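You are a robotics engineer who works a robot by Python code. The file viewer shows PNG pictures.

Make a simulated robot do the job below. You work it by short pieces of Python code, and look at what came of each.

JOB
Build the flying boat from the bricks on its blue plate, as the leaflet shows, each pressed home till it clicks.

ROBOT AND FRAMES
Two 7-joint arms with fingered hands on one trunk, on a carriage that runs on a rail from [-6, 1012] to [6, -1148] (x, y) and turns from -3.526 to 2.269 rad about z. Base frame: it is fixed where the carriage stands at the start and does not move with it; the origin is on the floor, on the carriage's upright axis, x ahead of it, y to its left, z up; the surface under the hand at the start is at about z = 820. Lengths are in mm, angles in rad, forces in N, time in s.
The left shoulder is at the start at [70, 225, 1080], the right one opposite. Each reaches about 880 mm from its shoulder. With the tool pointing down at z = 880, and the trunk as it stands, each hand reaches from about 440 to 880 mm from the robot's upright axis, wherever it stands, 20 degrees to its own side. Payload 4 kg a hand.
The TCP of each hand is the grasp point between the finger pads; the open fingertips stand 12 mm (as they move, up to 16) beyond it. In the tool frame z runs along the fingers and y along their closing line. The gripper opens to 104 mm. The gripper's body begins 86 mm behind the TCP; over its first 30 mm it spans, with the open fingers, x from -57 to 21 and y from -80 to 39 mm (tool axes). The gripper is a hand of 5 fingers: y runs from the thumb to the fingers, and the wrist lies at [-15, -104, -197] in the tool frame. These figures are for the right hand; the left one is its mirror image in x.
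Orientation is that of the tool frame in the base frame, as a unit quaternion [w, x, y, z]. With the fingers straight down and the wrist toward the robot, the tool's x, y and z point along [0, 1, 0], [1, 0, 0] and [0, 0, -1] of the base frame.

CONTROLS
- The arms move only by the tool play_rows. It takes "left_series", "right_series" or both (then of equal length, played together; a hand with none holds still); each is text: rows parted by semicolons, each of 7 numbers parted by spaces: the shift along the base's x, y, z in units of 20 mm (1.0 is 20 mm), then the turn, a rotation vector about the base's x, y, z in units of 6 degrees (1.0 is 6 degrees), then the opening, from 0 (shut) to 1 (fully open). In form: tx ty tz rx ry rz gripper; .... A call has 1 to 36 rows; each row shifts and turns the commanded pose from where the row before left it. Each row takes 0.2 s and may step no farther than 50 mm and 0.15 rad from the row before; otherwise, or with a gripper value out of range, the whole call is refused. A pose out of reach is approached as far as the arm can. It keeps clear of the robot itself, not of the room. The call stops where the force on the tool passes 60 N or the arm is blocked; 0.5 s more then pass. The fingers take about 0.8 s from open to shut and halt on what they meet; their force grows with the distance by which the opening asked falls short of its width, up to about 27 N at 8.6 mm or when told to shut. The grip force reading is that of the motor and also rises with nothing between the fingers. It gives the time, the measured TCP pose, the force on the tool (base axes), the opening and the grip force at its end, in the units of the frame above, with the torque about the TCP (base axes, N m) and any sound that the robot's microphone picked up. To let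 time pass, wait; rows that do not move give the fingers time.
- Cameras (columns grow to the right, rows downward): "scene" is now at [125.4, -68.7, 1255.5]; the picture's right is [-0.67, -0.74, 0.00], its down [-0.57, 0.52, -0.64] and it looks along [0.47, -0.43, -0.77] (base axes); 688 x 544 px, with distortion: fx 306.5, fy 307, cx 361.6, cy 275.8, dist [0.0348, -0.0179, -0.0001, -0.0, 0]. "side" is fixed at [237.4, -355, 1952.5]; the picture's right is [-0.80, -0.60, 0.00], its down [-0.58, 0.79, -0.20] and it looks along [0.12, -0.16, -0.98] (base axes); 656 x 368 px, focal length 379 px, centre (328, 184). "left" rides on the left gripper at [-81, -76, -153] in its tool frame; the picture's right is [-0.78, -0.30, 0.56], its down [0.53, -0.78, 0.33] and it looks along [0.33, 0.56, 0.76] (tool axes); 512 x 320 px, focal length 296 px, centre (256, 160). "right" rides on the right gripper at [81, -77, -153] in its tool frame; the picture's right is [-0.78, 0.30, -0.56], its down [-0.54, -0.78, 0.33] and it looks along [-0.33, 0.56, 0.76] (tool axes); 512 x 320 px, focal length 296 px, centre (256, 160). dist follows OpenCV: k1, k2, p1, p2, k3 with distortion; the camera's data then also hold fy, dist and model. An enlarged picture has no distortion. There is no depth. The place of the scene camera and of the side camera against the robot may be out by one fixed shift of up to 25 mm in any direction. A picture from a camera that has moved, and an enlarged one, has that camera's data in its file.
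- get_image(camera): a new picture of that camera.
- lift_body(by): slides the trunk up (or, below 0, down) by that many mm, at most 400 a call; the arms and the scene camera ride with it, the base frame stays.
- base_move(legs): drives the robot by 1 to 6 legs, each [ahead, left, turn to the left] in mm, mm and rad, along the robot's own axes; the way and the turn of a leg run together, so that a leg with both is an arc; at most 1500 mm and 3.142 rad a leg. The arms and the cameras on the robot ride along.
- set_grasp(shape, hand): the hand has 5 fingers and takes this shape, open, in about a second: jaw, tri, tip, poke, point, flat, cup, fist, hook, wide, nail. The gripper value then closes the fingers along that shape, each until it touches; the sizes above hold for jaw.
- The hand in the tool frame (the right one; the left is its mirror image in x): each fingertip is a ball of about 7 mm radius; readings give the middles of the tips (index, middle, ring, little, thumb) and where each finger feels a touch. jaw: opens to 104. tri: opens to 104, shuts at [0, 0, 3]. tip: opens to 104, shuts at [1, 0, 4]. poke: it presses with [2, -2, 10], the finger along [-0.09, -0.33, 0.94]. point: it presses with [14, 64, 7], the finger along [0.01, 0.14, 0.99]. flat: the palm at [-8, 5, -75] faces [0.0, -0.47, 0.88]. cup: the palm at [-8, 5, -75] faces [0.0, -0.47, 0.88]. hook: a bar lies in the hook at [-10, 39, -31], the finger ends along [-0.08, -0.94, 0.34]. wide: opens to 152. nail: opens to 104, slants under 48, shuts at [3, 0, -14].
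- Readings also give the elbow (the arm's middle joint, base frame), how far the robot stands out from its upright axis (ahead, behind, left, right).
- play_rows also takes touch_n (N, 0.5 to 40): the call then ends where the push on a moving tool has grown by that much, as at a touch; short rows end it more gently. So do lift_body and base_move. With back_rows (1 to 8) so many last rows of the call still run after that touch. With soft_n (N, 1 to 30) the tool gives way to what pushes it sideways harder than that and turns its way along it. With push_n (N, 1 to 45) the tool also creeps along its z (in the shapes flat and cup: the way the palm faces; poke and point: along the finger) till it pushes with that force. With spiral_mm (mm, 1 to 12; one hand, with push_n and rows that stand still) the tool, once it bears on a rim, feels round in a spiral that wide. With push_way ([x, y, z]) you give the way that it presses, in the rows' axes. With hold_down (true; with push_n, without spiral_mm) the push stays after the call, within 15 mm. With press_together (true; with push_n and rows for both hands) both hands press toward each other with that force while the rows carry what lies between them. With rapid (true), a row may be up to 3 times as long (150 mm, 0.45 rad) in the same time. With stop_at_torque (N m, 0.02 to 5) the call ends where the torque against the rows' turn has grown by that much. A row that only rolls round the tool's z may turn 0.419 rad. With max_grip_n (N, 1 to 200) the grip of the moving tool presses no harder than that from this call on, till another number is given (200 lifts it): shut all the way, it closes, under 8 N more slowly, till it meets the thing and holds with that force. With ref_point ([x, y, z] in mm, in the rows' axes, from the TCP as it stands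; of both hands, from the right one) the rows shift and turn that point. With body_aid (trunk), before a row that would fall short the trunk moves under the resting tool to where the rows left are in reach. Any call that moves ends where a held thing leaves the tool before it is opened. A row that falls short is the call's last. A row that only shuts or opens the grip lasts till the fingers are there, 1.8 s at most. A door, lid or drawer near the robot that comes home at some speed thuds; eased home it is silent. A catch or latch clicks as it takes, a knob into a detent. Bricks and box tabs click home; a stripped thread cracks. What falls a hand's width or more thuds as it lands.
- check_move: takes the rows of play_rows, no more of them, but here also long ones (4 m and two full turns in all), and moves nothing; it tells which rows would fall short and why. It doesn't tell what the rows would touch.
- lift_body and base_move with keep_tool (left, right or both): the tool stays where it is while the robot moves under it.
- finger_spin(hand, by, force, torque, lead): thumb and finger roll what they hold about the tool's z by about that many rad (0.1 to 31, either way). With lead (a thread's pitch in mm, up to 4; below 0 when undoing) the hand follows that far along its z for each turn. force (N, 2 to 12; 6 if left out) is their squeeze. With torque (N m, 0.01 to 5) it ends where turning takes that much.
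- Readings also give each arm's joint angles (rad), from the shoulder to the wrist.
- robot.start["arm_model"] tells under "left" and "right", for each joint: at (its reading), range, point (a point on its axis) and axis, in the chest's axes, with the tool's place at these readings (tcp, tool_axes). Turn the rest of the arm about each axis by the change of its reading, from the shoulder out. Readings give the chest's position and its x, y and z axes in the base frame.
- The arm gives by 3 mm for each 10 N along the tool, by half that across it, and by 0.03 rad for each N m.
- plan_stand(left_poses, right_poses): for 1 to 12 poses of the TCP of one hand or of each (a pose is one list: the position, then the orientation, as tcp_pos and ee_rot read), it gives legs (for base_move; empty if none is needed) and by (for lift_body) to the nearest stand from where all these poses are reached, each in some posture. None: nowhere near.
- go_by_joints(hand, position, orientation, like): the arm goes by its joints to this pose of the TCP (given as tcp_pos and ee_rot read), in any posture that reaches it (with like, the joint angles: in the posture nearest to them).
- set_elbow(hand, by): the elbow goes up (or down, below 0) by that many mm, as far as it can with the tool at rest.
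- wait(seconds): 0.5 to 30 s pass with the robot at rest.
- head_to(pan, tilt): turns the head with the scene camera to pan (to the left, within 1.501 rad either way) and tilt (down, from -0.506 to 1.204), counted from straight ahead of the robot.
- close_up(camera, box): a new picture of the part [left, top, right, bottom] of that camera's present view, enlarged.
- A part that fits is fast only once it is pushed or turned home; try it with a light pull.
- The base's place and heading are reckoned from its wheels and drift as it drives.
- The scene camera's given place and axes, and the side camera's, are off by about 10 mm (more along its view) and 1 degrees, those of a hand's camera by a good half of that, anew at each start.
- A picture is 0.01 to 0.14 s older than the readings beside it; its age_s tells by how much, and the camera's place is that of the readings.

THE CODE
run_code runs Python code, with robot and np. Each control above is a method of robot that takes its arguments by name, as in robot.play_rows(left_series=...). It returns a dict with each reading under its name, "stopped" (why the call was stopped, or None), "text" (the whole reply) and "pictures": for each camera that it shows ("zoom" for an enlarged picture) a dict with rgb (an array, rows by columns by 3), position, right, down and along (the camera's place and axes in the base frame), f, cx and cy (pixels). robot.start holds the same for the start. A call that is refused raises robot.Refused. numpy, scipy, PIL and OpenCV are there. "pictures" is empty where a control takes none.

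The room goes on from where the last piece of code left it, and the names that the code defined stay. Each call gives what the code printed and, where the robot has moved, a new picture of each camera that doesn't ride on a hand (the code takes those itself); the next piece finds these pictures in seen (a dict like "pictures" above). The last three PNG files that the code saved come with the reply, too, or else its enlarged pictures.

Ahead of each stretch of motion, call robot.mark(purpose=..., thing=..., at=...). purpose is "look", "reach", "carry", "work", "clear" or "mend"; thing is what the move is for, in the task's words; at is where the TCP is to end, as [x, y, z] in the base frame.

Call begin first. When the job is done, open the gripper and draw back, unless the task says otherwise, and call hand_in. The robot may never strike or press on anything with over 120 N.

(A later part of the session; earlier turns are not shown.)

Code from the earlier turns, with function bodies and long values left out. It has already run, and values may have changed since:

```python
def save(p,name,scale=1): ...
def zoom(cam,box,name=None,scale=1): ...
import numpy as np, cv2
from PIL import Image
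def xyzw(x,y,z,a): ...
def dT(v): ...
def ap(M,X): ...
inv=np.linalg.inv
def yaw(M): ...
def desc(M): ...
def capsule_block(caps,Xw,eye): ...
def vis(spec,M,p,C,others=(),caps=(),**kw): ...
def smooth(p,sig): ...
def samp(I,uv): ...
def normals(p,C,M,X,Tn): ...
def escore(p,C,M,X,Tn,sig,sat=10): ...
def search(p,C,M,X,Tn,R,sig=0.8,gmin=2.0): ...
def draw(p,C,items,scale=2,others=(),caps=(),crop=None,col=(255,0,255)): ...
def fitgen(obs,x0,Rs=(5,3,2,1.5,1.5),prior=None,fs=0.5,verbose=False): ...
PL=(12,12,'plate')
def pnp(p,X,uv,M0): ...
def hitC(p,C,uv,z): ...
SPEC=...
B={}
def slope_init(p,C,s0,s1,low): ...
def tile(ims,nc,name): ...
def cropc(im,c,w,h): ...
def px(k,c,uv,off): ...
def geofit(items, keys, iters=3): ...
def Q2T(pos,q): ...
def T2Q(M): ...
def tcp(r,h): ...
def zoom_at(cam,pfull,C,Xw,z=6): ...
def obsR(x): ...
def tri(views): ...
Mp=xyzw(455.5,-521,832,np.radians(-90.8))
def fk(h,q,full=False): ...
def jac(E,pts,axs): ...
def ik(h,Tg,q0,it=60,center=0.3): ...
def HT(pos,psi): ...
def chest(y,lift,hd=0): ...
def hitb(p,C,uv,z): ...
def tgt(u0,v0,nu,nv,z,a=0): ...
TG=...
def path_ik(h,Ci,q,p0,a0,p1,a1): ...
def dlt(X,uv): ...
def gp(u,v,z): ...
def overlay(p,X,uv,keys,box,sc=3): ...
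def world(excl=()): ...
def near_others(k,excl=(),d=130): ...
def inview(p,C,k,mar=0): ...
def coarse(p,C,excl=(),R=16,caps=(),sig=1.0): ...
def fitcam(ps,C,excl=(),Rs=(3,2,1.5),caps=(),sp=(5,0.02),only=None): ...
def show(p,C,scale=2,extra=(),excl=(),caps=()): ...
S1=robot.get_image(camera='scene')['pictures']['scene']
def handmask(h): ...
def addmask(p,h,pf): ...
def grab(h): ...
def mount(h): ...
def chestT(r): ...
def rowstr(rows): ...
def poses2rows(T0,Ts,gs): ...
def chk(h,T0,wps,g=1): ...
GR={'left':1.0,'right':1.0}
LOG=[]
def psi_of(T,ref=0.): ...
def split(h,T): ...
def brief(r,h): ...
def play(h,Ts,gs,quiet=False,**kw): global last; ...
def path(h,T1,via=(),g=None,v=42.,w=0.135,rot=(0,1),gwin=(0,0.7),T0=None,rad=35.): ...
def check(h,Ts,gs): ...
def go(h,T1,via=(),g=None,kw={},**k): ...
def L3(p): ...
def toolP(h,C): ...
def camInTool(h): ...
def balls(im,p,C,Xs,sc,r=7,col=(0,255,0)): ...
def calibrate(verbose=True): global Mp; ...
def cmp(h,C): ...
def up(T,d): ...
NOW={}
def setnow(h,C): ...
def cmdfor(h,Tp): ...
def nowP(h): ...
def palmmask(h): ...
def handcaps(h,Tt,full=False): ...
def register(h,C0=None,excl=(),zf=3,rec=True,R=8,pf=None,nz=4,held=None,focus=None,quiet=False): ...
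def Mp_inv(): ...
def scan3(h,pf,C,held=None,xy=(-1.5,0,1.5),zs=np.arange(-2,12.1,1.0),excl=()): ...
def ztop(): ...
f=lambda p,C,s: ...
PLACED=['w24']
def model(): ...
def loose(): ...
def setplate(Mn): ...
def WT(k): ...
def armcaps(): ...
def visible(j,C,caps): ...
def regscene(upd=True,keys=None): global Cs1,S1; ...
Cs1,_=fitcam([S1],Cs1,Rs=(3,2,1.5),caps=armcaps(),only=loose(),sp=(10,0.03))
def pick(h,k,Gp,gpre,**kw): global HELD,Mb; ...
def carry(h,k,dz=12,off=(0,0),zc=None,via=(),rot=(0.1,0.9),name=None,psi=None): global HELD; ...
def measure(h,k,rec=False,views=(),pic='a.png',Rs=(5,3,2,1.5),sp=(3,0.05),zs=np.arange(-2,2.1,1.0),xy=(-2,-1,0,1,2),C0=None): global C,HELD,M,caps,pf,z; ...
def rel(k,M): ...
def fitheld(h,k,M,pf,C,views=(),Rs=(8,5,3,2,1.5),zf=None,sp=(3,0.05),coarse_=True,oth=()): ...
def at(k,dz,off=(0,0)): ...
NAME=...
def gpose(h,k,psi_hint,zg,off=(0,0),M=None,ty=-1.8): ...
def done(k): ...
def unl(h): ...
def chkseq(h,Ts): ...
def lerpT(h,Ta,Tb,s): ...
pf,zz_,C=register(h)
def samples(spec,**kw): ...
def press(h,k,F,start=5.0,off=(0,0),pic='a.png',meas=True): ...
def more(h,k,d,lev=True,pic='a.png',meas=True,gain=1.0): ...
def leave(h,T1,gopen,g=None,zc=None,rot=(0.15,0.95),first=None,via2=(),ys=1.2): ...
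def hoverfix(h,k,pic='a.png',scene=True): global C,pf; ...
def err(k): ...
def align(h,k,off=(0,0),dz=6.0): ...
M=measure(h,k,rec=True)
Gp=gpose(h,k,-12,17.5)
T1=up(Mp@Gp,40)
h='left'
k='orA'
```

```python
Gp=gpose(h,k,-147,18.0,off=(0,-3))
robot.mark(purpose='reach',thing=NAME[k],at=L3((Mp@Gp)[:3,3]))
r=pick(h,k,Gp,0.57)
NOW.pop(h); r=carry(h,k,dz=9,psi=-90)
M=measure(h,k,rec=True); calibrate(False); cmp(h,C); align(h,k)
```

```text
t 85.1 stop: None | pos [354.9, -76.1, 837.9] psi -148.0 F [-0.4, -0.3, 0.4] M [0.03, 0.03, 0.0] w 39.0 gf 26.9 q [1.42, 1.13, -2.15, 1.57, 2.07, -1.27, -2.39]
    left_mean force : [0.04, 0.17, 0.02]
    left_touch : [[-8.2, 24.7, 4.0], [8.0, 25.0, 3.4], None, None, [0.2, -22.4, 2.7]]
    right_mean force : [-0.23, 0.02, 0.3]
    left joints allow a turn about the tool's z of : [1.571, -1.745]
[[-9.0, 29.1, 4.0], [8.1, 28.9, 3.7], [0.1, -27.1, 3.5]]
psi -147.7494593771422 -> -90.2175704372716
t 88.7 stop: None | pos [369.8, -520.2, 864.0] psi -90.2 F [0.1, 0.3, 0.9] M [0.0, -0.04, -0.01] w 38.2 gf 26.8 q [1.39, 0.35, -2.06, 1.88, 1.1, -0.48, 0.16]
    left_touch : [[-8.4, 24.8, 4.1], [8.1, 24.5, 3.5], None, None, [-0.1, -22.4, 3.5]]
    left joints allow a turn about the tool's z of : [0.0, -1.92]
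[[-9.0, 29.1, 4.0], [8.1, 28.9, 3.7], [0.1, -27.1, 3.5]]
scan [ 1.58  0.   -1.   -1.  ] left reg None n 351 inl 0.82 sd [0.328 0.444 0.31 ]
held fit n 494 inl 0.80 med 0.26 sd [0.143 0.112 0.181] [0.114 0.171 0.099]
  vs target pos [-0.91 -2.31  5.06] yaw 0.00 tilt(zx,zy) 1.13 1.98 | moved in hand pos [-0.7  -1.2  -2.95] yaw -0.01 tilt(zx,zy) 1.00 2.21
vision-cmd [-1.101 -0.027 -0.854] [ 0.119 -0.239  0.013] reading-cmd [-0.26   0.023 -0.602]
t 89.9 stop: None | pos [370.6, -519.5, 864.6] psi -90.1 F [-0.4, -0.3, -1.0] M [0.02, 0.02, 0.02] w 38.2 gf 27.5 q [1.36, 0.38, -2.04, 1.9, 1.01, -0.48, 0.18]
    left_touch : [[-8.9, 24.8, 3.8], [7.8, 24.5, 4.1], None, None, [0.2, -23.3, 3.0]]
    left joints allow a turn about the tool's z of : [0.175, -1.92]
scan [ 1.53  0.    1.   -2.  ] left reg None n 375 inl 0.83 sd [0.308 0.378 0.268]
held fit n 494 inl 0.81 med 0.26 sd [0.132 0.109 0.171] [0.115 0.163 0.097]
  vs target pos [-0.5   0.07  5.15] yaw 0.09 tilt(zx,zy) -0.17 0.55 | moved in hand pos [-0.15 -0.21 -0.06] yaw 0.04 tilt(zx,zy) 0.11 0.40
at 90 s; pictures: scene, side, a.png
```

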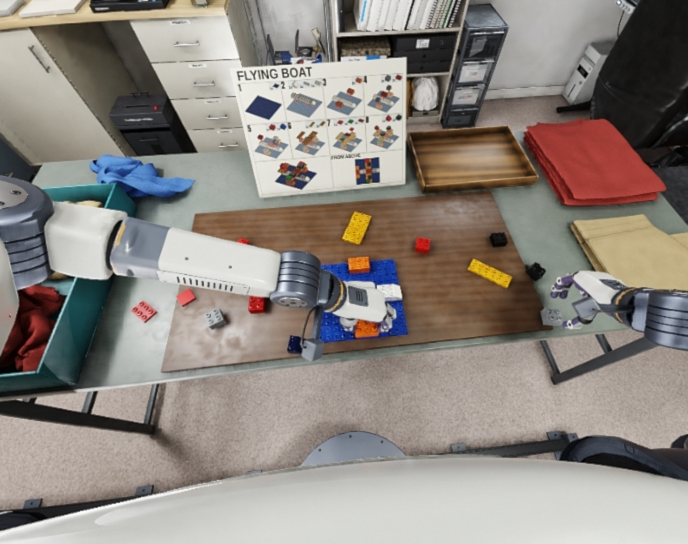

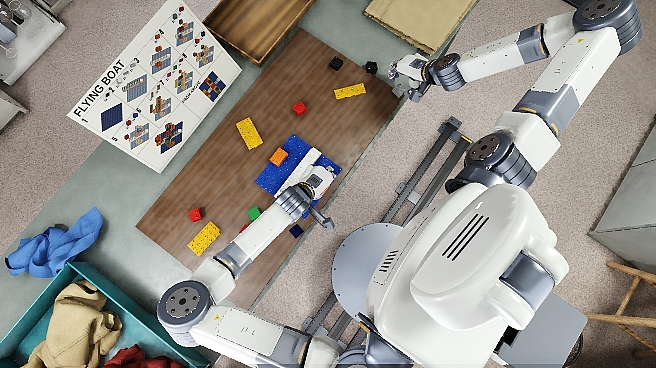

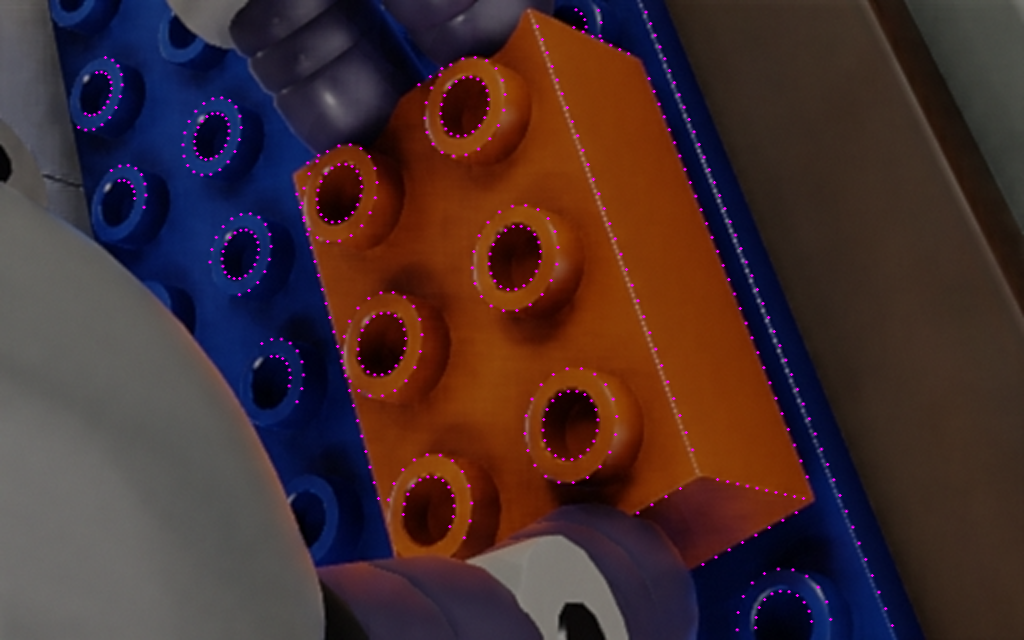

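```python
def press(h,k,F,start=5.0,off=(0,0),pic='a.png',meas=True):
    robot.mark(purpose='work',thing=NAME[k],at=L3((Mp@at(k,0))[:3,3]))
    zn=rel(k,M)[2,3]; n=int(np.ceil((3.5+F*0.5)/1.8)); ds=[min(zn,start+0.5),min(zn-0.3,start-0.3)]+list(np.linspace(3.5,-F*0.5,n+1))+[-F*0.5]*2
    r=play(h,[cmdfor(h,at(k,d,off)) for d in ds],[GR[h]]*len(ds)); print(np.array(r[h+'_fingertips'])[[0,1,4]].tolist())
    if meas: measure(h,k,C0=at(k,0)@camInTool(h),zs=np.arange(-4,5,1.),pic=pic)
    return r
r=press(h,k,20)
```

```text
t 92.5 stop: None | pos [369.8, -522.7, 858.4] psi -90.2 F [-1.3, 5.2, 18.4] M [0.08, 0.03, 0.04] w 38.3 gf 28.4 q [1.33, 0.37, -2.04, 1.88, 0.97, -0.49, 0.2]
    left_mean force : [-0.86, 4.71, 18.41]
    left_touch : [[-8.5, 24.8, 4.0], [9.1, 24.2, 2.9], None, None, [-0.2, -23.7, 2.7]]
    right_mean force : [-0.57, 0.0, 0.21]
    left joints allow a turn about the tool's z of : [0.175, -2.269]
    heard : click
[[-8.7, 28.3, 3.3], [9.7, 28.3, 3.2], [0.4, -28.4, 2.9]]
scan [ 1.54  1.    0.   -1.  ] left reg None n 234 inl 0.86 sd [0.809 0.564 0.367]
held fit n 490 inl 0.81 med 0.24 sd [0.142 0.115 0.176] [0.113 0.169 0.099]
  vs target pos [0.04 0.09 0.08] yaw -0.13 tilt(zx,zy) 0.04 -0.18 | moved in hand pos [-1.16  0.22  1.34] yaw -0.38 tilt(zx,zy) 0.11 -0.07
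at 93 s; pictures: scene, side, a.png
```

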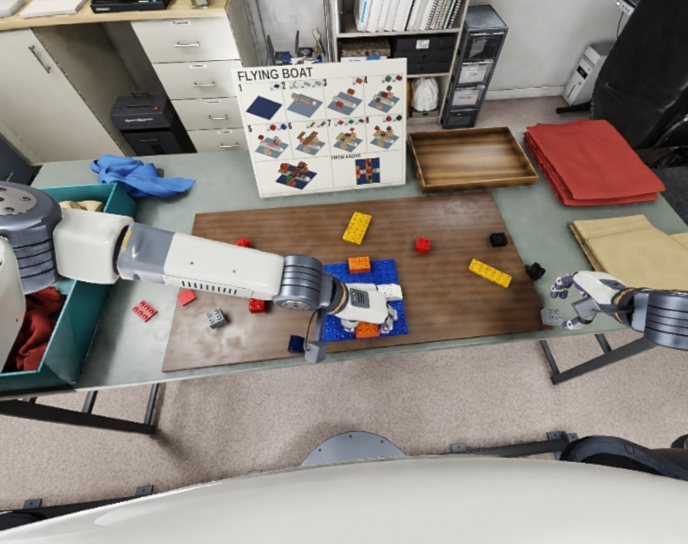

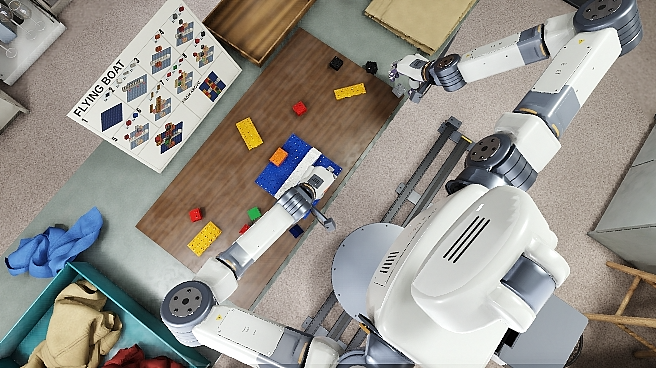

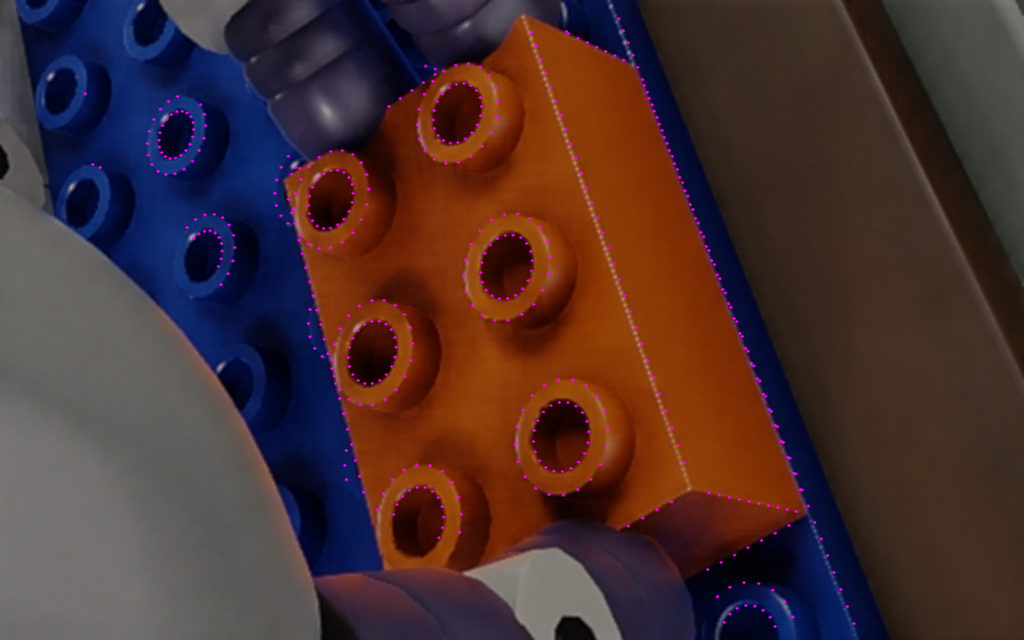

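```python
done(k)
k='grA'; Gp=gpose(h,k,-65,17.5); T1=up(Mp@Gp,35)
robot.mark(purpose='reach',thing=NAME[k],at=L3((Mp@Gp)[:3,3]))
r=leave(h,T1,0.62,g=0.5,rot=(0.12,0.92))
hoverfix(h,k)
```

```text
t 96.2 stop: None | pos [430.6, -200.2, 884.0] psi -65.3 F [0.1, -0.1, 0.1] M [-0.02, 0.0, 0.01] w 51.5 gf 0.0 q [1.46, 1.22, -2.09, 1.93, 1.76, -0.44, -0.72]
    left joints allow a turn about the tool's z of : [2.967, 0.0]
scene reg inl 0.81 pos [ -25.52 -319.25  631.41] yaw -5.26 tilt(zx,zy) 3.02 29.27
plate pos [ 1.39 -4.69  0.  ] yaw 0.67 tilt(zx,zy) 0.00 0.00 n 1922 inl 0.87
left reg (-1, 0, 1.5, 0.84) n 2317 inl 0.86 sd [0.108 0.133 0.128]
vision-cmd [-1.145  1.046 -0.326] [ 0.179 -0.31  -0.191] reading-cmd [-0.905  0.165 -0.756]
brick refit [ 0.007 -0.019] 0.11 inl 0.97
tool in brick pos [ 0.52 -3.28 52.2 ] yaw 179.70 tilt(zx,zy) -0.36 -0.03
at 96 s; pictures: scene, side, a.png
```

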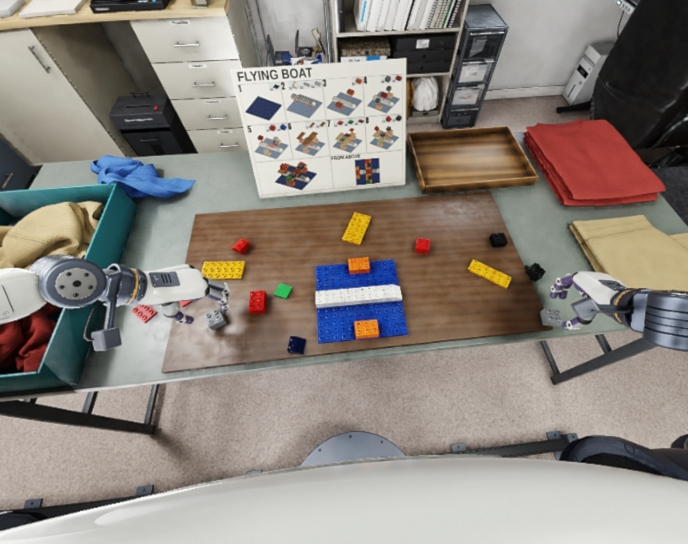

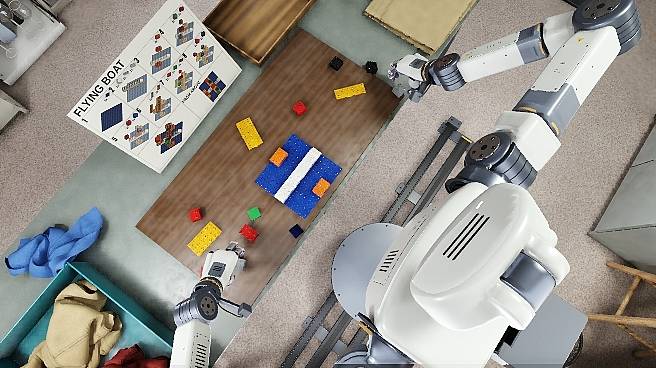

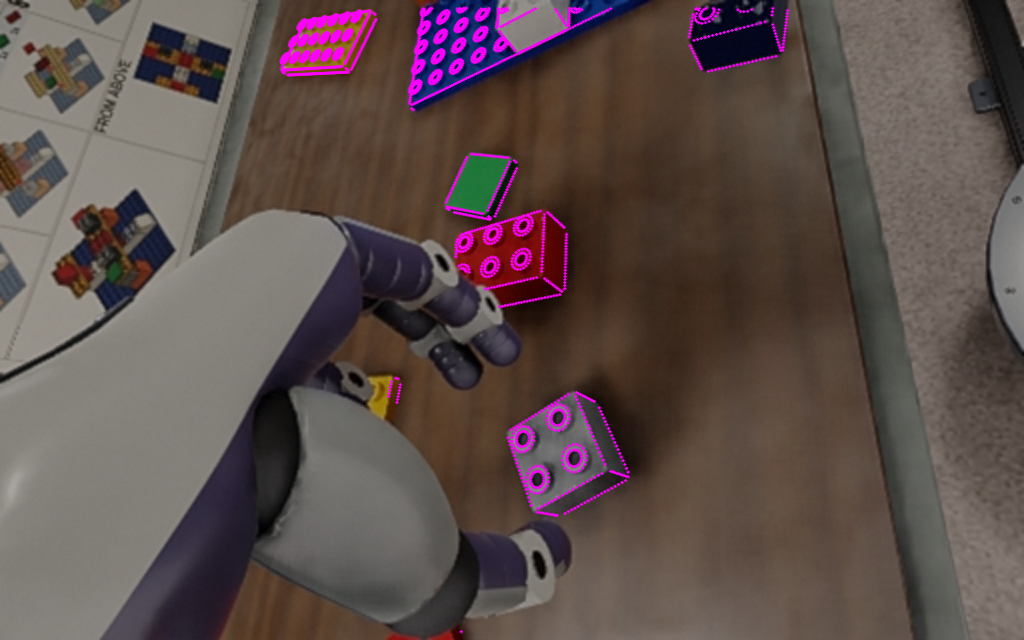

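```python
r=pick(h,k,gpose(h,k,-65,17.3),0.42)
NOW.pop(h); r=carry(h,k,dz=10,psi=-90)
M=measure(h,k,rec=True); calibrate(False); cmp(h,C); align(h,k)
```

```text
t 99.4 stop: None | pos [434.9, -202.6, 849.6] psi -64.8 F [0.2, 0.2, 0.2] M [0.0, -0.02, 0.02] w 24.7 gf 27.6 q [1.39, 1.16, -2.11, 1.85, 1.83, -0.36, -0.8]
    left_mean force : [0.04, -0.05, 0.21]
    left_touch : [[-9.1, 16.0, 3.7], [8.3, 16.7, 3.8], None, None, [-1.1, -15.0, 1.8]]
    right_mean force : [0.19, -0.1, -0.06]
    left joints allow a turn about the tool's z of : [2.967, 0.0]
[[-8.6, 19.9, 3.8], [7.6, 21.0, 3.7], [-0.1, -20.0, 2.0]]
psi -64.75828553462662 -> -90.194521257651
t 102.2 stop: None | pos [372.7, -512.1, 883.0] psi -90.3 F [0.0, -0.2, 0.2] M [-0.01, 0.03, -0.02] w 24.6 gf 27.0 q [1.39, 0.41, -2.0, 1.92, 1.17, -0.53, 0.08]
    left_touch : [[-9.4, 15.8, 4.2], [7.8, 16.2, 3.9], None, None, [-1.6, -14.8, 2.1]]
    left joints allow a turn about the tool's z of : [0.0, -1.92]
[[-8.6, 19.9, 3.8], [7.6, 21.0, 3.7], [-1.3, -20.2, 2.4]]
scan [ 1.53 -1.    1.   -2.  ] left reg None n 935 inl 0.85 sd [0.244 0.237 0.109]
held fit n 394 inl 0.85 med 0.21 sd [0.134 0.114 0.192] [0.133 0.188 0.12 ]
  vs target pos [-2.08  0.06  9.32] yaw 0.00 tilt(zx,zy) 0.38 -0.34 | moved in hand pos [-1.05 -0.57  0.62] yaw -0.02 tilt(zx,zy) 0.37 -0.28
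vision-cmd [ 0.501  1.172 -1.308] [-0.003 -0.058  0.005] reading-cmd [-0.279  0.609 -1.167]
t 102.8 stop: None | pos [372.3, -515.2, 880.5] psi -90.2 F [0.1, -0.5, 0.4] M [0.0, 0.04, 0.01] w 24.6 gf 27.7 q [1.4, 0.4, -2.02, 1.91, 1.19, -0.5, 0.07]
    left_touch : [[-9.5, 16.1, 4.1], [8.4, 15.8, 4.0], None, None, [-0.4, -14.9, 1.4]]
    left joints allow a turn about the tool's z of : [0.0, -1.92]
scan [ 1.54  1.    0.   -1.  ] left reg None n 607 inl 0.85 sd [0.282 0.261 0.127]
held fit n 393 inl 0.86 med 0.24 sd [0.142 0.115 0.197] [0.142 0.187 0.121]
  vs target pos [ 0.92 -0.25  5.93] yaw 0.01 tilt(zx,zy) -0.00 0.10 | moved in hand pos [0.03 0.08 0.02] yaw 0.04 tilt(zx,zy) 0.08 -0.03
at 103 s; pictures: scene, side, a.png
```

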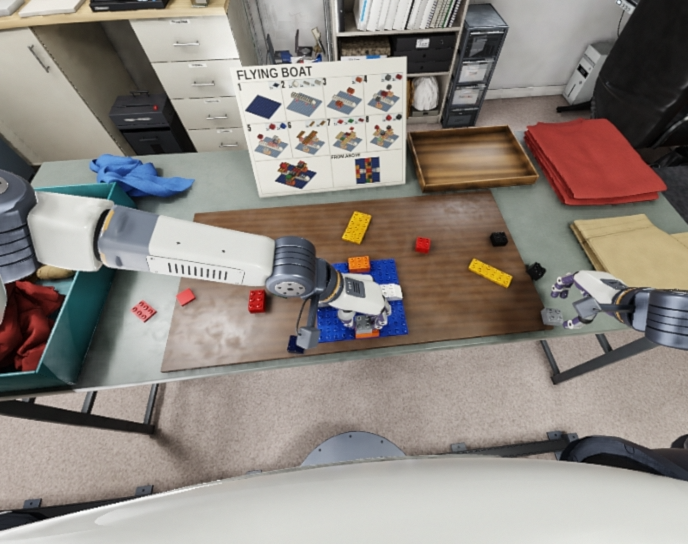

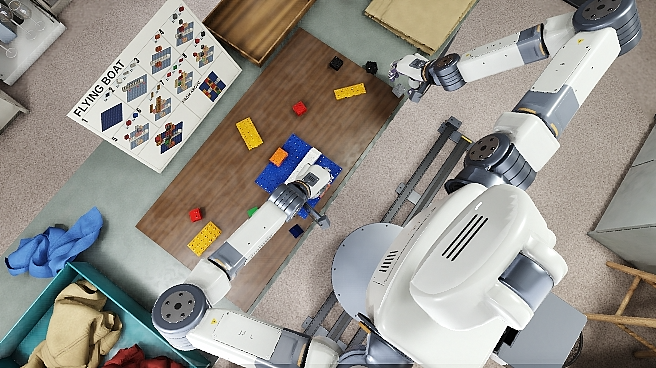

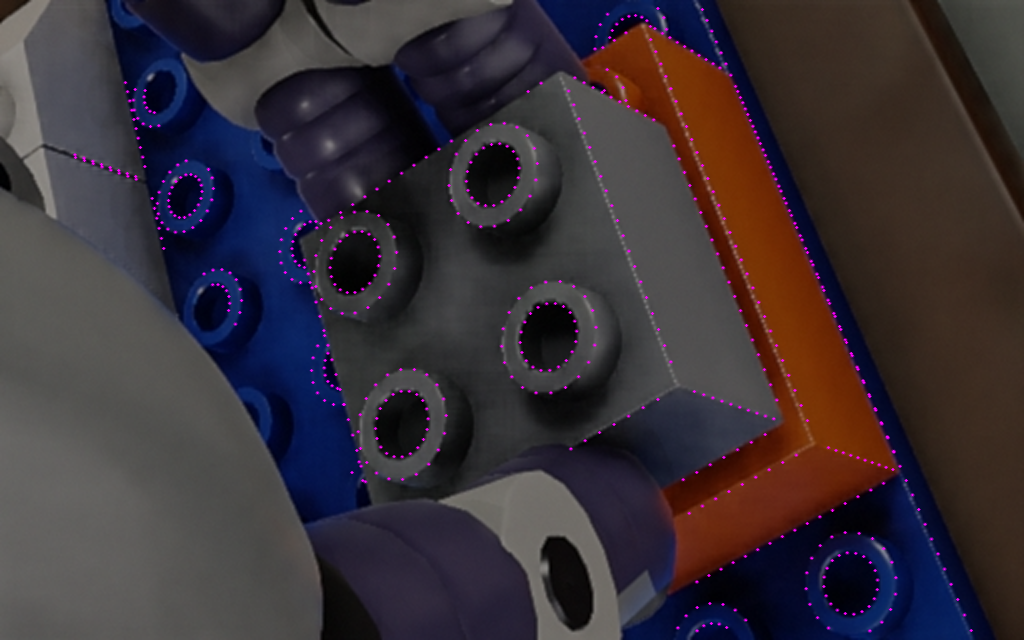

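```python
r=press(h,k,17)
```

```text
t 105.2 stop: None | pos [373.3, -514.4, 873.6] psi -90.5 F [-0.2, 3.4, 14.3] M [0.01, 0.05, 0.0] w 24.6 gf 26.9 q [1.38, 0.4, -2.02, 1.89, 1.18, -0.49, 0.05]
    left_mean force : [-0.18, 2.77, 15.44]
    left_touch : [[-9.4, 16.2, 3.6], [7.7, 15.7, 2.6], None, None, [-1.0, -16.2, 2.0]]
    right_mean force : [0.03, -0.11, 0.51]
    left joints allow a turn about the tool's z of : [0.0, -1.92]
    heard : click
[[-9.5, 19.6, 3.6], [8.5, 20.6, 3.0], [-1.3, -20.2, 2.4]]
scan [ 1.63  1.    0.   -1.  ] left reg None n 810 inl 0.84 sd [0.219 0.217 0.102]
held fit n 342 inl 0.87 med 0.25 sd [0.215 0.195 0.295] [0.18  0.229 0.117]
  vs target pos [ 0.12  0.22 -0.15] yaw -0.00 tilt(zx,zy) 0.05 -0.23 | moved in hand pos [-0.52  0.02  1.23] yaw 0.05 tilt(zx,zy) 0.38 -0.17
at 105 s; pictures: scene, side, a.png
```

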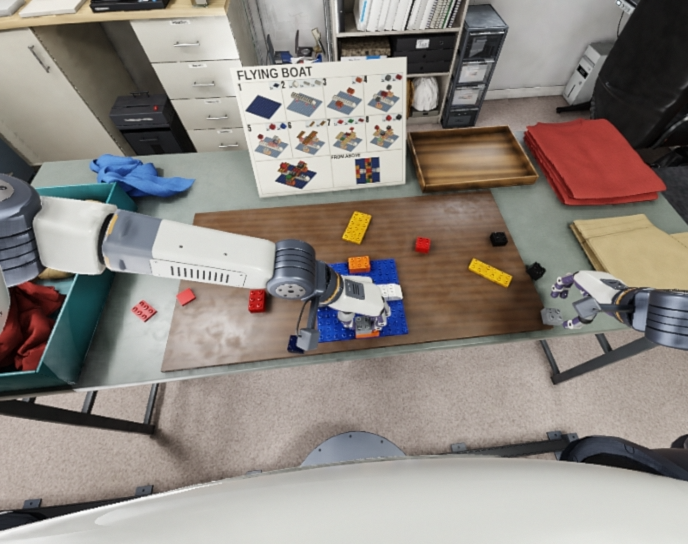

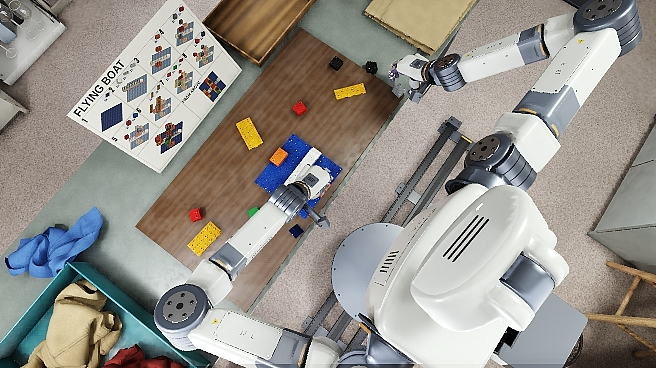

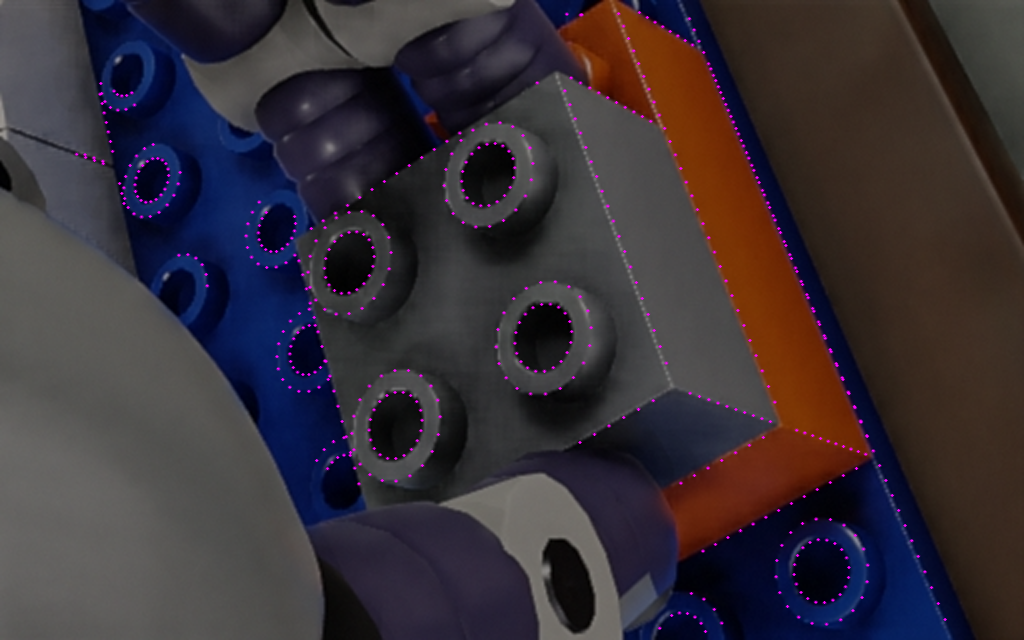

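```python
done(k)
k='r23'; Gp=gpose(h,k,-90,17.3); T1=up(Mp@Gp,35)
robot.mark(purpose='reach',thing=NAME[k],at=L3((Mp@Gp)[:3,3]))
r=leave(h,T1,0.48,g=0.47,rot=(0.12,0.92))
hoverfix(h,k)
```

```text
t 108.5 stop: None | pos [464.5, -287.1, 884.9] psi -90.8 F [-1.2, 0.1, 0.2] M [-0.02, -0.01, 0.01] w 50.0 gf 0.1 q [1.36, 0.92, -1.9, 1.72, 2.0, -0.7, -1.13]
    left joints allow a turn about the tool's z of : [2.618, -0.349]
scene reg inl 0.83 pos [ -20.4  -319.97  633.7 ] yaw -5.10 tilt(zx,zy) 2.66 29.28
plate pos [ 2.19 -4.87  0.  ] yaw 0.76 tilt(zx,zy) 0.00 0.00 n 1911 inl 0.68
left reg (0, 1, 1.68, 0.88) n 3847 inl 0.68 sd [0.08  0.114 0.086]
vision-cmd [-0.139  0.378  0.087] [-0.171  0.317 -0.05 ] reading-cmd [ 0.707 -0.1    0.577]
brick refit [-0.015  0.112] 0.1 inl 0.80
tool in brick pos [ 0.25 -2.41 52.37] yaw 179.86 tilt(zx,zy) 0.32 0.17
at 108 s; pictures: scene, side, a.png
```

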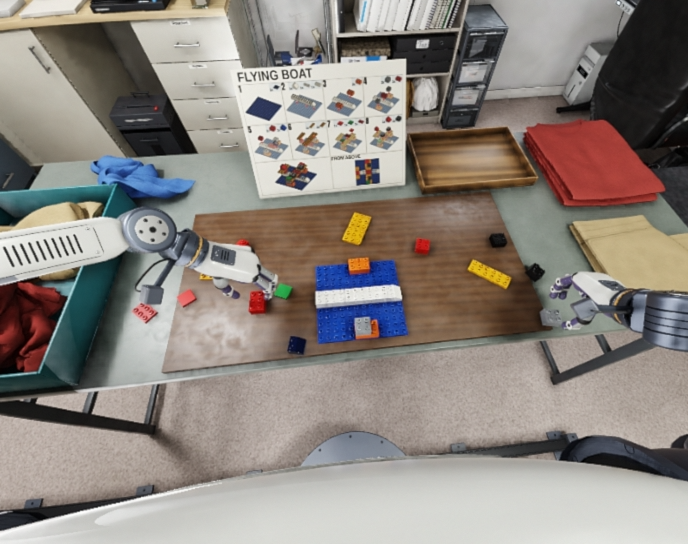

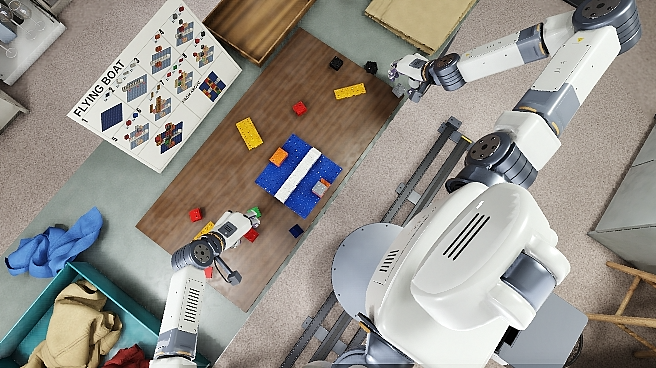

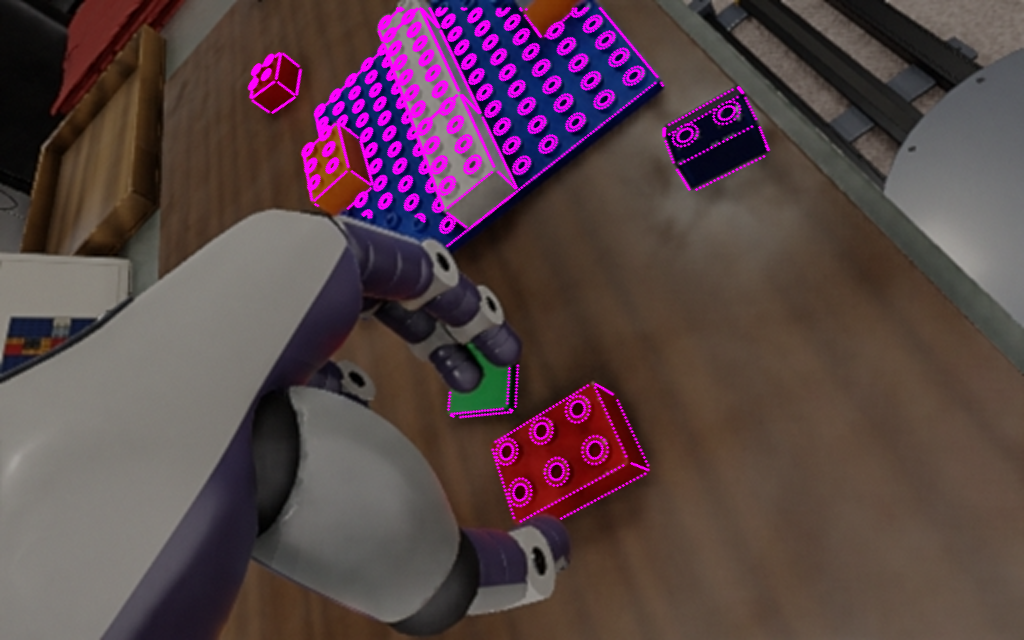

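```python
def regscene(upd=True,keys=None):
    global Cs1,S1
    S1=robot.get_image(camera='scene')['pictures']['scene']; caps=armcaps()
    ls=[j for j in loose() if visible(j,Cs1,caps) and j not in('bkB','bsl')]
    C=Cs1
    if len(ls)>=2: C,i=fitcam([S1],Cs1,Rs=(2,1.5),caps=caps,only=ls,sp=(1,0.002))
    ls.sort(key=lambda j:B[j][0,3]); ks=list(dict.fromkeys([ls[0],ls[-1],ls[len(ls)//2],ls[len(ls)//4],ls[3*len(ls)//4]])) if ls else []
    zs_=[zoom_at('scene',S1,C,B[j][:3,3],z=5) for j in ks]
    if len(ls)>=2: C,i=fitcam(zs_,C,Rs=(3,2),caps=caps,only=ls,sp=(1,0.002))
    zp=zoom_at('scene',S1,C,B['pl'][:3,3]+[0,0,15],z=5); P0=B['pl'].copy()
    X,Tn,K=vis(PL,P0,zp,C,near_others('pl'),caps,nc=8,step=2)
    b=max((escore(zp,C,P0@xyzw(dx,dy,0,np.radians(da)),X,Tn,1.0).mean(),dx,dy,da) for dx in np.arange(-5,5.1,1) for dy in np.arange(-5,5.1,1) for da in np.arange(-3,3.1,0.75))
    P1=P0@xyzw(b[1],b[2],0,np.radians(b[3])); oth=[(SPEC[j],P1@TG[j]) for j in PLACED]
    it=[(p,j) for p in zs_ for j in ls if inview(p,C,j)]
    x,i=fitgen(lambda x:[(zp,C@dT(x[3:]),PL,P1@xyzw(x[0],x[1],0,x[2]),oth,caps,dict(nc=8,step=2))]+[(p,C@dT(x[3:]),SPEC[j],B[j],(),caps,dict(nc=12)) for p,j in it],np.zeros(9),Rs=(2,1.5,1.5),prior=lambda x:np.r_[x[3:6]/1.0,x[6:]/0.002])
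    Cs1=C@dT(x[3:]); setplate(P1@xyzw(x[0],x[1],0,x[2])); print('scene cam',Cs1[:3,3],'plate',desc(B['pl'])[:45],'n',i['n'],'inl %.2f'%i['inl']); return zp
zp=regscene()
r=pick(h,k,gpose(h,k,-90,17.3),0.42)
NOW.pop(h); r=carry(h,k,dz=10,psi=0,rot=(0.12,0.85))
M=measure(h,k,rec=True); calibrate(False); cmp(h,C); align(h,k)
```

```text
scene cam [ -24.779 -319.494  632.362] plate pos [ 1.7  -4.76  0.  ] yaw 0.67 tilt(zx,zy)  n 5027 inl 0.82
t 110.9 stop: None | pos [463.3, -286.6, 848.2] psi -90.8 F [0.4, 0.4, -0.1] M [-0.03, 0.0, -0.01] w 26.4 gf 26.5 q [1.32, 0.88, -1.94, 1.67, 2.01, -0.64, -1.18]
    left_mean force : [0.15, 0.21, 0.09]
    left_touch : [[-8.7, 16.2, 2.1], [8.9, 16.7, 3.4], None, None, [-0.2, -16.2, 1.7]]
    right_mean force : [-0.11, 0.14, -0.19]
    left joints allow a turn about the tool's z of : [2.618, -0.349]
[[-8.6, 19.4, 3.3], [7.8, 19.6, 2.4], [-0.2, -20.2, 1.6]]
psi -90.57063848995446 -> -0.21079078370308144
t 112.7 stop: stopped in row 7 (left hand): the held thing left the tool; the commanded pose is now the measured one | pos [461.0, -340.4, 918.7] psi -66.0 F [0.0, -0.2, 0.3] M [0.03, 0.02, 0.0] w 2.1 gf 0.1 q [1.57, 0.85, -2.11, 1.98, 1.3, -0.45, 0.06]
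    left joints allow a turn about the tool's z of : [0.0, 0.0]
    heard : thud
    stopped in row 7 (left hand) : the held thing left the tool; the commanded pose is now the measured one
Traceback (most recent call last):
  File "code57", line 20, in <module>
    NOW.pop(h); r=carry(h,k,dz=10,psi=0,rot=(0.12,0.85))
                  ~~~~~^^^^^^^^^^^^^^^^^^^^^^^^^^^^^^^^^
  File "code37", line 16, in carry
    r=go(h,T1,via=[[p0[0],p0[1],zc]]+list(via)+[[T1[0,3],T1[1,3],zc]],rot=rot,rad=28); print(np.array(r[h+'_fingertips'])[[0,1,4]].tolist()); return r
RuntimeError: stopped stopped in row 7 (left hand): the held thing left the tool; the commanded pose is now the measured one
at 113 s; pictures: scene, side, 437_zoom.png, 438_zoom.png, 439_zoom.png
```

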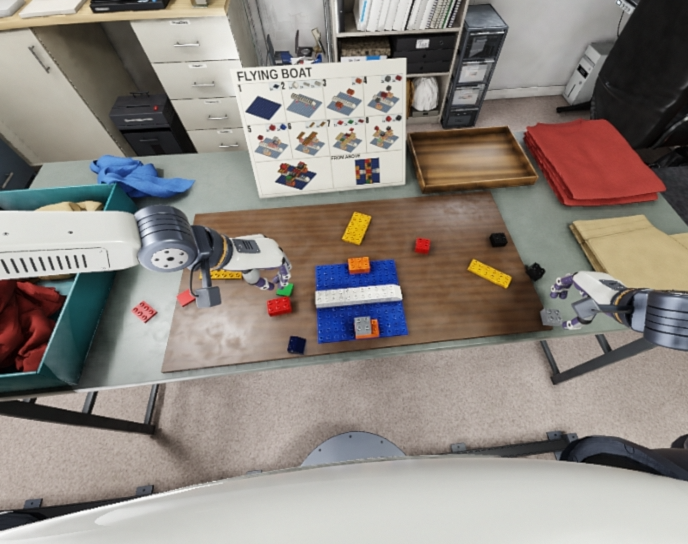

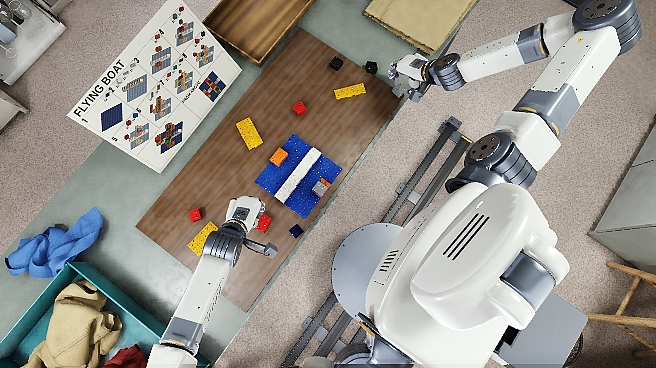

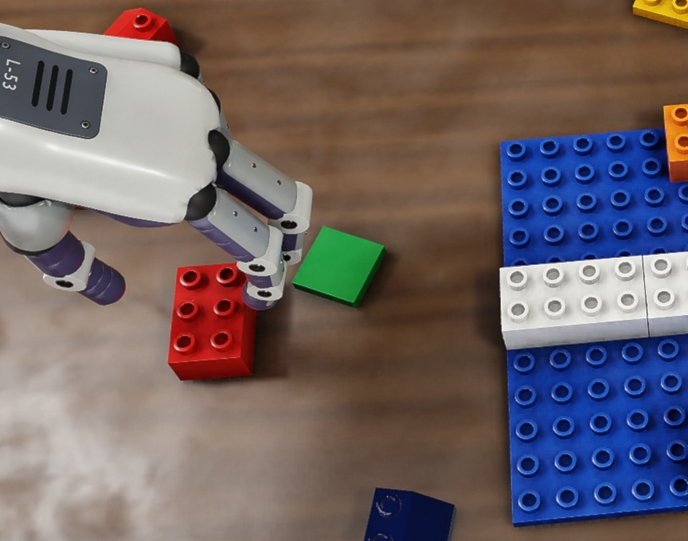

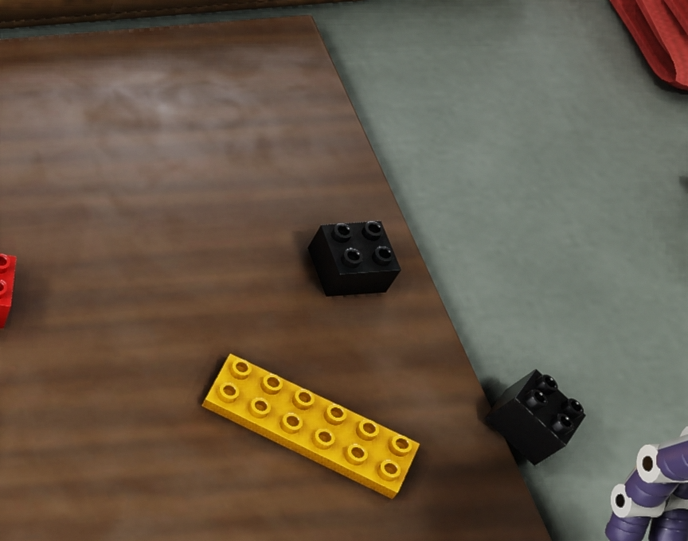

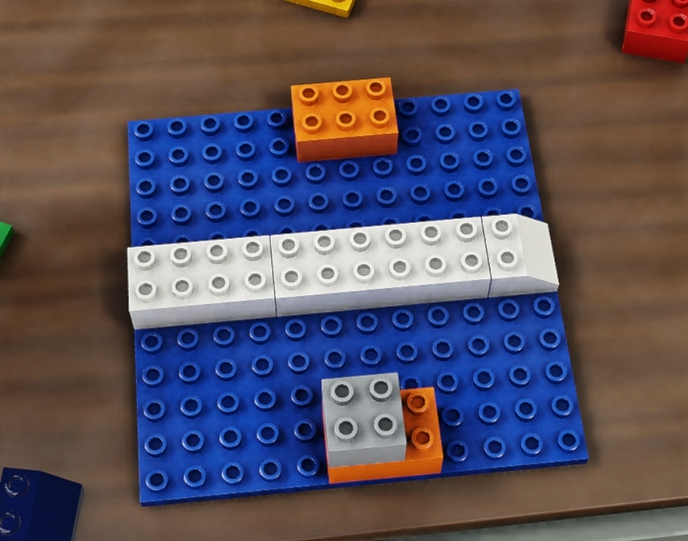

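```python
print(LOG[-2]['text']); print(LOG[-1]['text'])
S1=robot.get_image(camera='scene')['pictures']['scene']
zq=zoom('scene',[235,260,335,340],'a.png',1.6)
pf=grab('left'); save(pf,'b.png',2)
```

```text
time: 110.9
left_tcp_pos: [463.3, -286.6, 848.2]
left_ee_rot: [-0.004, 1.0, -0.007, 0.002]
left_force: [0.4, 0.4, -0.1]
left_mean force: [0.15, 0.21, 0.09]
left_torque: [-0.03, 0.0, -0.01]
left_width: 26.4
left_finger_force: 26.5
left_shape: tri
left_fingertips: [[-8.6, 19.4, 3.3], [7.8, 19.6, 2.4], [24.9, -6.9, -62.4], [36.5, -7.1, -68.2], [-0.2, -20.2, 1.6]]
left_touch: [[-8.7, 16.2, 2.1], [8.9, 16.7, 3.4], -, -, [-0.2, -16.2, 1.7]]
left_joint angles: [1.318, 0.878, -1.937, 1.67, 2.012, -0.639, -1.182]
left_elbow: [293.7, 12.5, 1211.8]
right_tcp_pos: [358.6, -923.2, 888.1]
right_ee_rot: [-0.002, 0.775, 0.632, 0.002]
right_force: [-0.6, -0.3, -0.4]
right_mean force: [-0.11, 0.14, -0.19]
right_torque: [0.0, 0.0, 0.0]
right_width: 51.8
right_finger_force: 0.0
right_shape: tri
right_fingertips: [[9.7, 32.8, 4.5], [-8.3, 32.2, 3.3], [-24.8, -7.1, -55.3], [-36.7, -8.3, -62.1], [-0.2, -34.3, 2.7]]
right_joint angles: [0.513, 1.756, -1.37, 2.149, 0.159, -0.52, 1.632]
right_elbow: [56.4, -1024.6, 1320.2]
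left joints allow a turn about the tool's z of: [2.618, -0.349]
trunk travel left (down, up): [-775.0, 165.0]
robot x, y, heading: [2.5, -455.5, 0.007]
stands out: [534.0, 228.0, 1693.0, 907.0]
chest position: [2.4, -460.5, 1276.5]
chest axes: [[1.0, 0.0064, 0.0], [-0.0064, 1.0, 0.0], [0.0, 0.0, 1.0]]
head pan, tilt: [-0.122, 1.019]
time: 112.7
left_tcp_pos: [461.0, -340.4, 918.7]
left_ee_rot: [-0.005, 0.978, 0.208, 0.0]
left_force: [0.0, -0.2, 0.3]
left_torque: [0.03, 0.02, 0.0]
left_width: 2.1
left_finger_force: 0.1
left_shape: tri
left_fingertips: [[-8.7, 11.0, 3.9], [8.8, 8.7, 3.8], [25.4, -6.9, -56.0], [36.3, -8.6, -61.6], [0.3, -8.3, 3.1]]
left_joint angles: [1.571, 0.852, -2.107, 1.979, 1.295, -0.449, 0.063]
left_elbow: [305.4, 8.6, 1269.0]
right_tcp_pos: [358.6, -922.7, 888.2]
right_ee_rot: [-0.002, 0.775, 0.632, 0.002]
right_force: [0.1, -0.5, -0.2]
right_torque: [-0.03, 0.01, 0.0]
right_width: 51.8
right_finger_force: 0.1
right_shape: tri
right_fingertips: [[9.7, 32.8, 4.5], [-8.3, 32.2, 3.3], [-24.8, -7.1, -55.3], [-36.7, -8.3, -62.1], [-0.2, -34.3, 2.7]]
right_joint angles: [0.515, 1.749, -1.375, 2.143, 0.15, -0.52, 1.637]
right_elbow: [58.4, -1025.5, 1319.9]
left joints allow a turn about the tool's z of: [0.0, 0.0]
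trunk travel left (down, up): [-774.0, 166.0]
robot x, y, heading: [2.5, -455.5, 0.007]
stands out: [525.0, 228.0, 1693.0, 907.0]
chest position: [3.2, -459.6, 1279.5]
chest axes: [[1.0, 0.0064, 0.0001], [-0.0064, 1.0, -0.0006], [-0.0001, 0.0006, 1.0]]
head pan, tilt: [-0.122, 1.019]
heard: thud
stopped in row 7 (left hand): the held thing left the tool; the commanded pose is now the measured one
at 113 s; pictures: a.png, b.png
```

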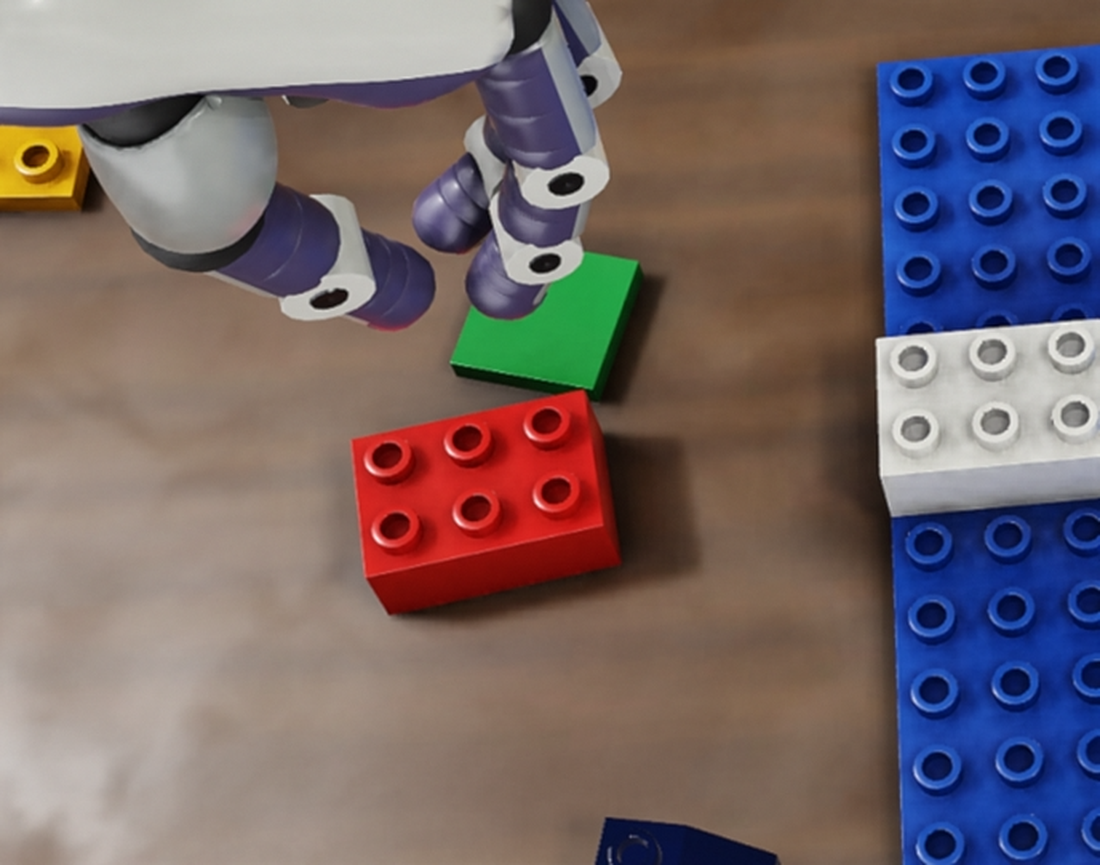

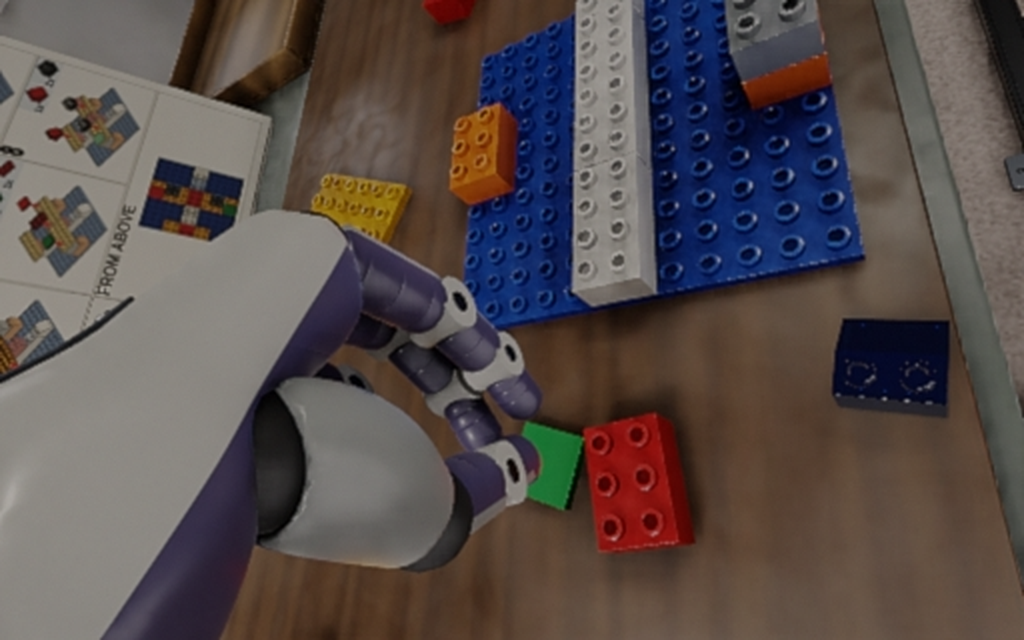

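```python
zp=regscene()
X=hitC(zq,Cs1,np.array([(388,458),(547,424),(556,492),(396,528)])/1.6,23.4); d=X[1]-X[0]+X[2]-X[3]; B['r23']=xyzw(*X.mean(0)[:2],0,np.arctan2(d[1],d[0]))
NOW.pop('left',None); pf,zz_,C=register('left',excl=('r23','gt')); cmp('left',C); setnow('left',C)
zh=addmask(zoom_at('left',pf,C,B['r23'][:3,3],z=2.5),'left',pf); caps=handcaps('left',toolP('left',C))
for j in('r23','gt'):
    o=[(SPEC[i],B[i]) for i in('r23','gt') if i!=j]
    x,i=fitgen(lambda x:[(p,Cc,SPEC[j],B[j]@xyzw(x[0],x[1],0,x[2]),o,caps,{}) for p,Cc in((zq,Cs1),(zh,C))],np.zeros(3),Rs=(5,3,2,1.5)); B[j]=B[j]@xyzw(x[0],x[1],0,x[2]); print(j,x,i['inl'],desc(B[j]),desc(Mp@B[j]))
print('tile corners in brick frame',ap(inv(B['r23'])@B['gt'],[(a,b,0) for a in(-15.8,15.8) for b in(-15.8,15.8)]))
Image.fromarray(show(zh,C,caps=caps)).save('a.png')
```

```text
scene cam [ -24.16  -319.851  629.703] plate pos [ 2.04 -4.78  0.  ] yaw 0.69 tilt(zx,zy)  n 5437 inl 0.86
left reg (0, 2, 1.6, 0.84) n 4228 inl 0.81 sd [0.106 0.102 0.067]
vision-cmd [-1.618 -2.197 -0.811] [ 0.156 -0.174  0.576] reading-cmd [0. 0. 0.]
r23 [0.09  0.112 0.   ] 0.7053140096618358 pos [-175.57  -12.66    0.  ] yaw 9.04 tilt(zx,zy) 0.00 0.00 pos [ 447.75 -337.57  831.92] yaw -81.84 tilt(zx,zy) -0.01 -0.14
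gt [ 1.352  0.397 -0.067] 0.39263803680981596 pos [-169.48   29.22    0.  ] yaw -28.39 tilt(zx,zy) 0.00 0.00 pos [ 489.53 -344.31  831.91] yaw -119.27 tilt(zx,zy) -0.01 -0.14
tile corners in brick frame [[-9.551 37.454  0.   ]
 [ 9.654 62.547  0.   ]
 [15.543 18.248  0.   ]
 [34.748 43.342  0.   ]]
at 113 s; pictures: a.png
```

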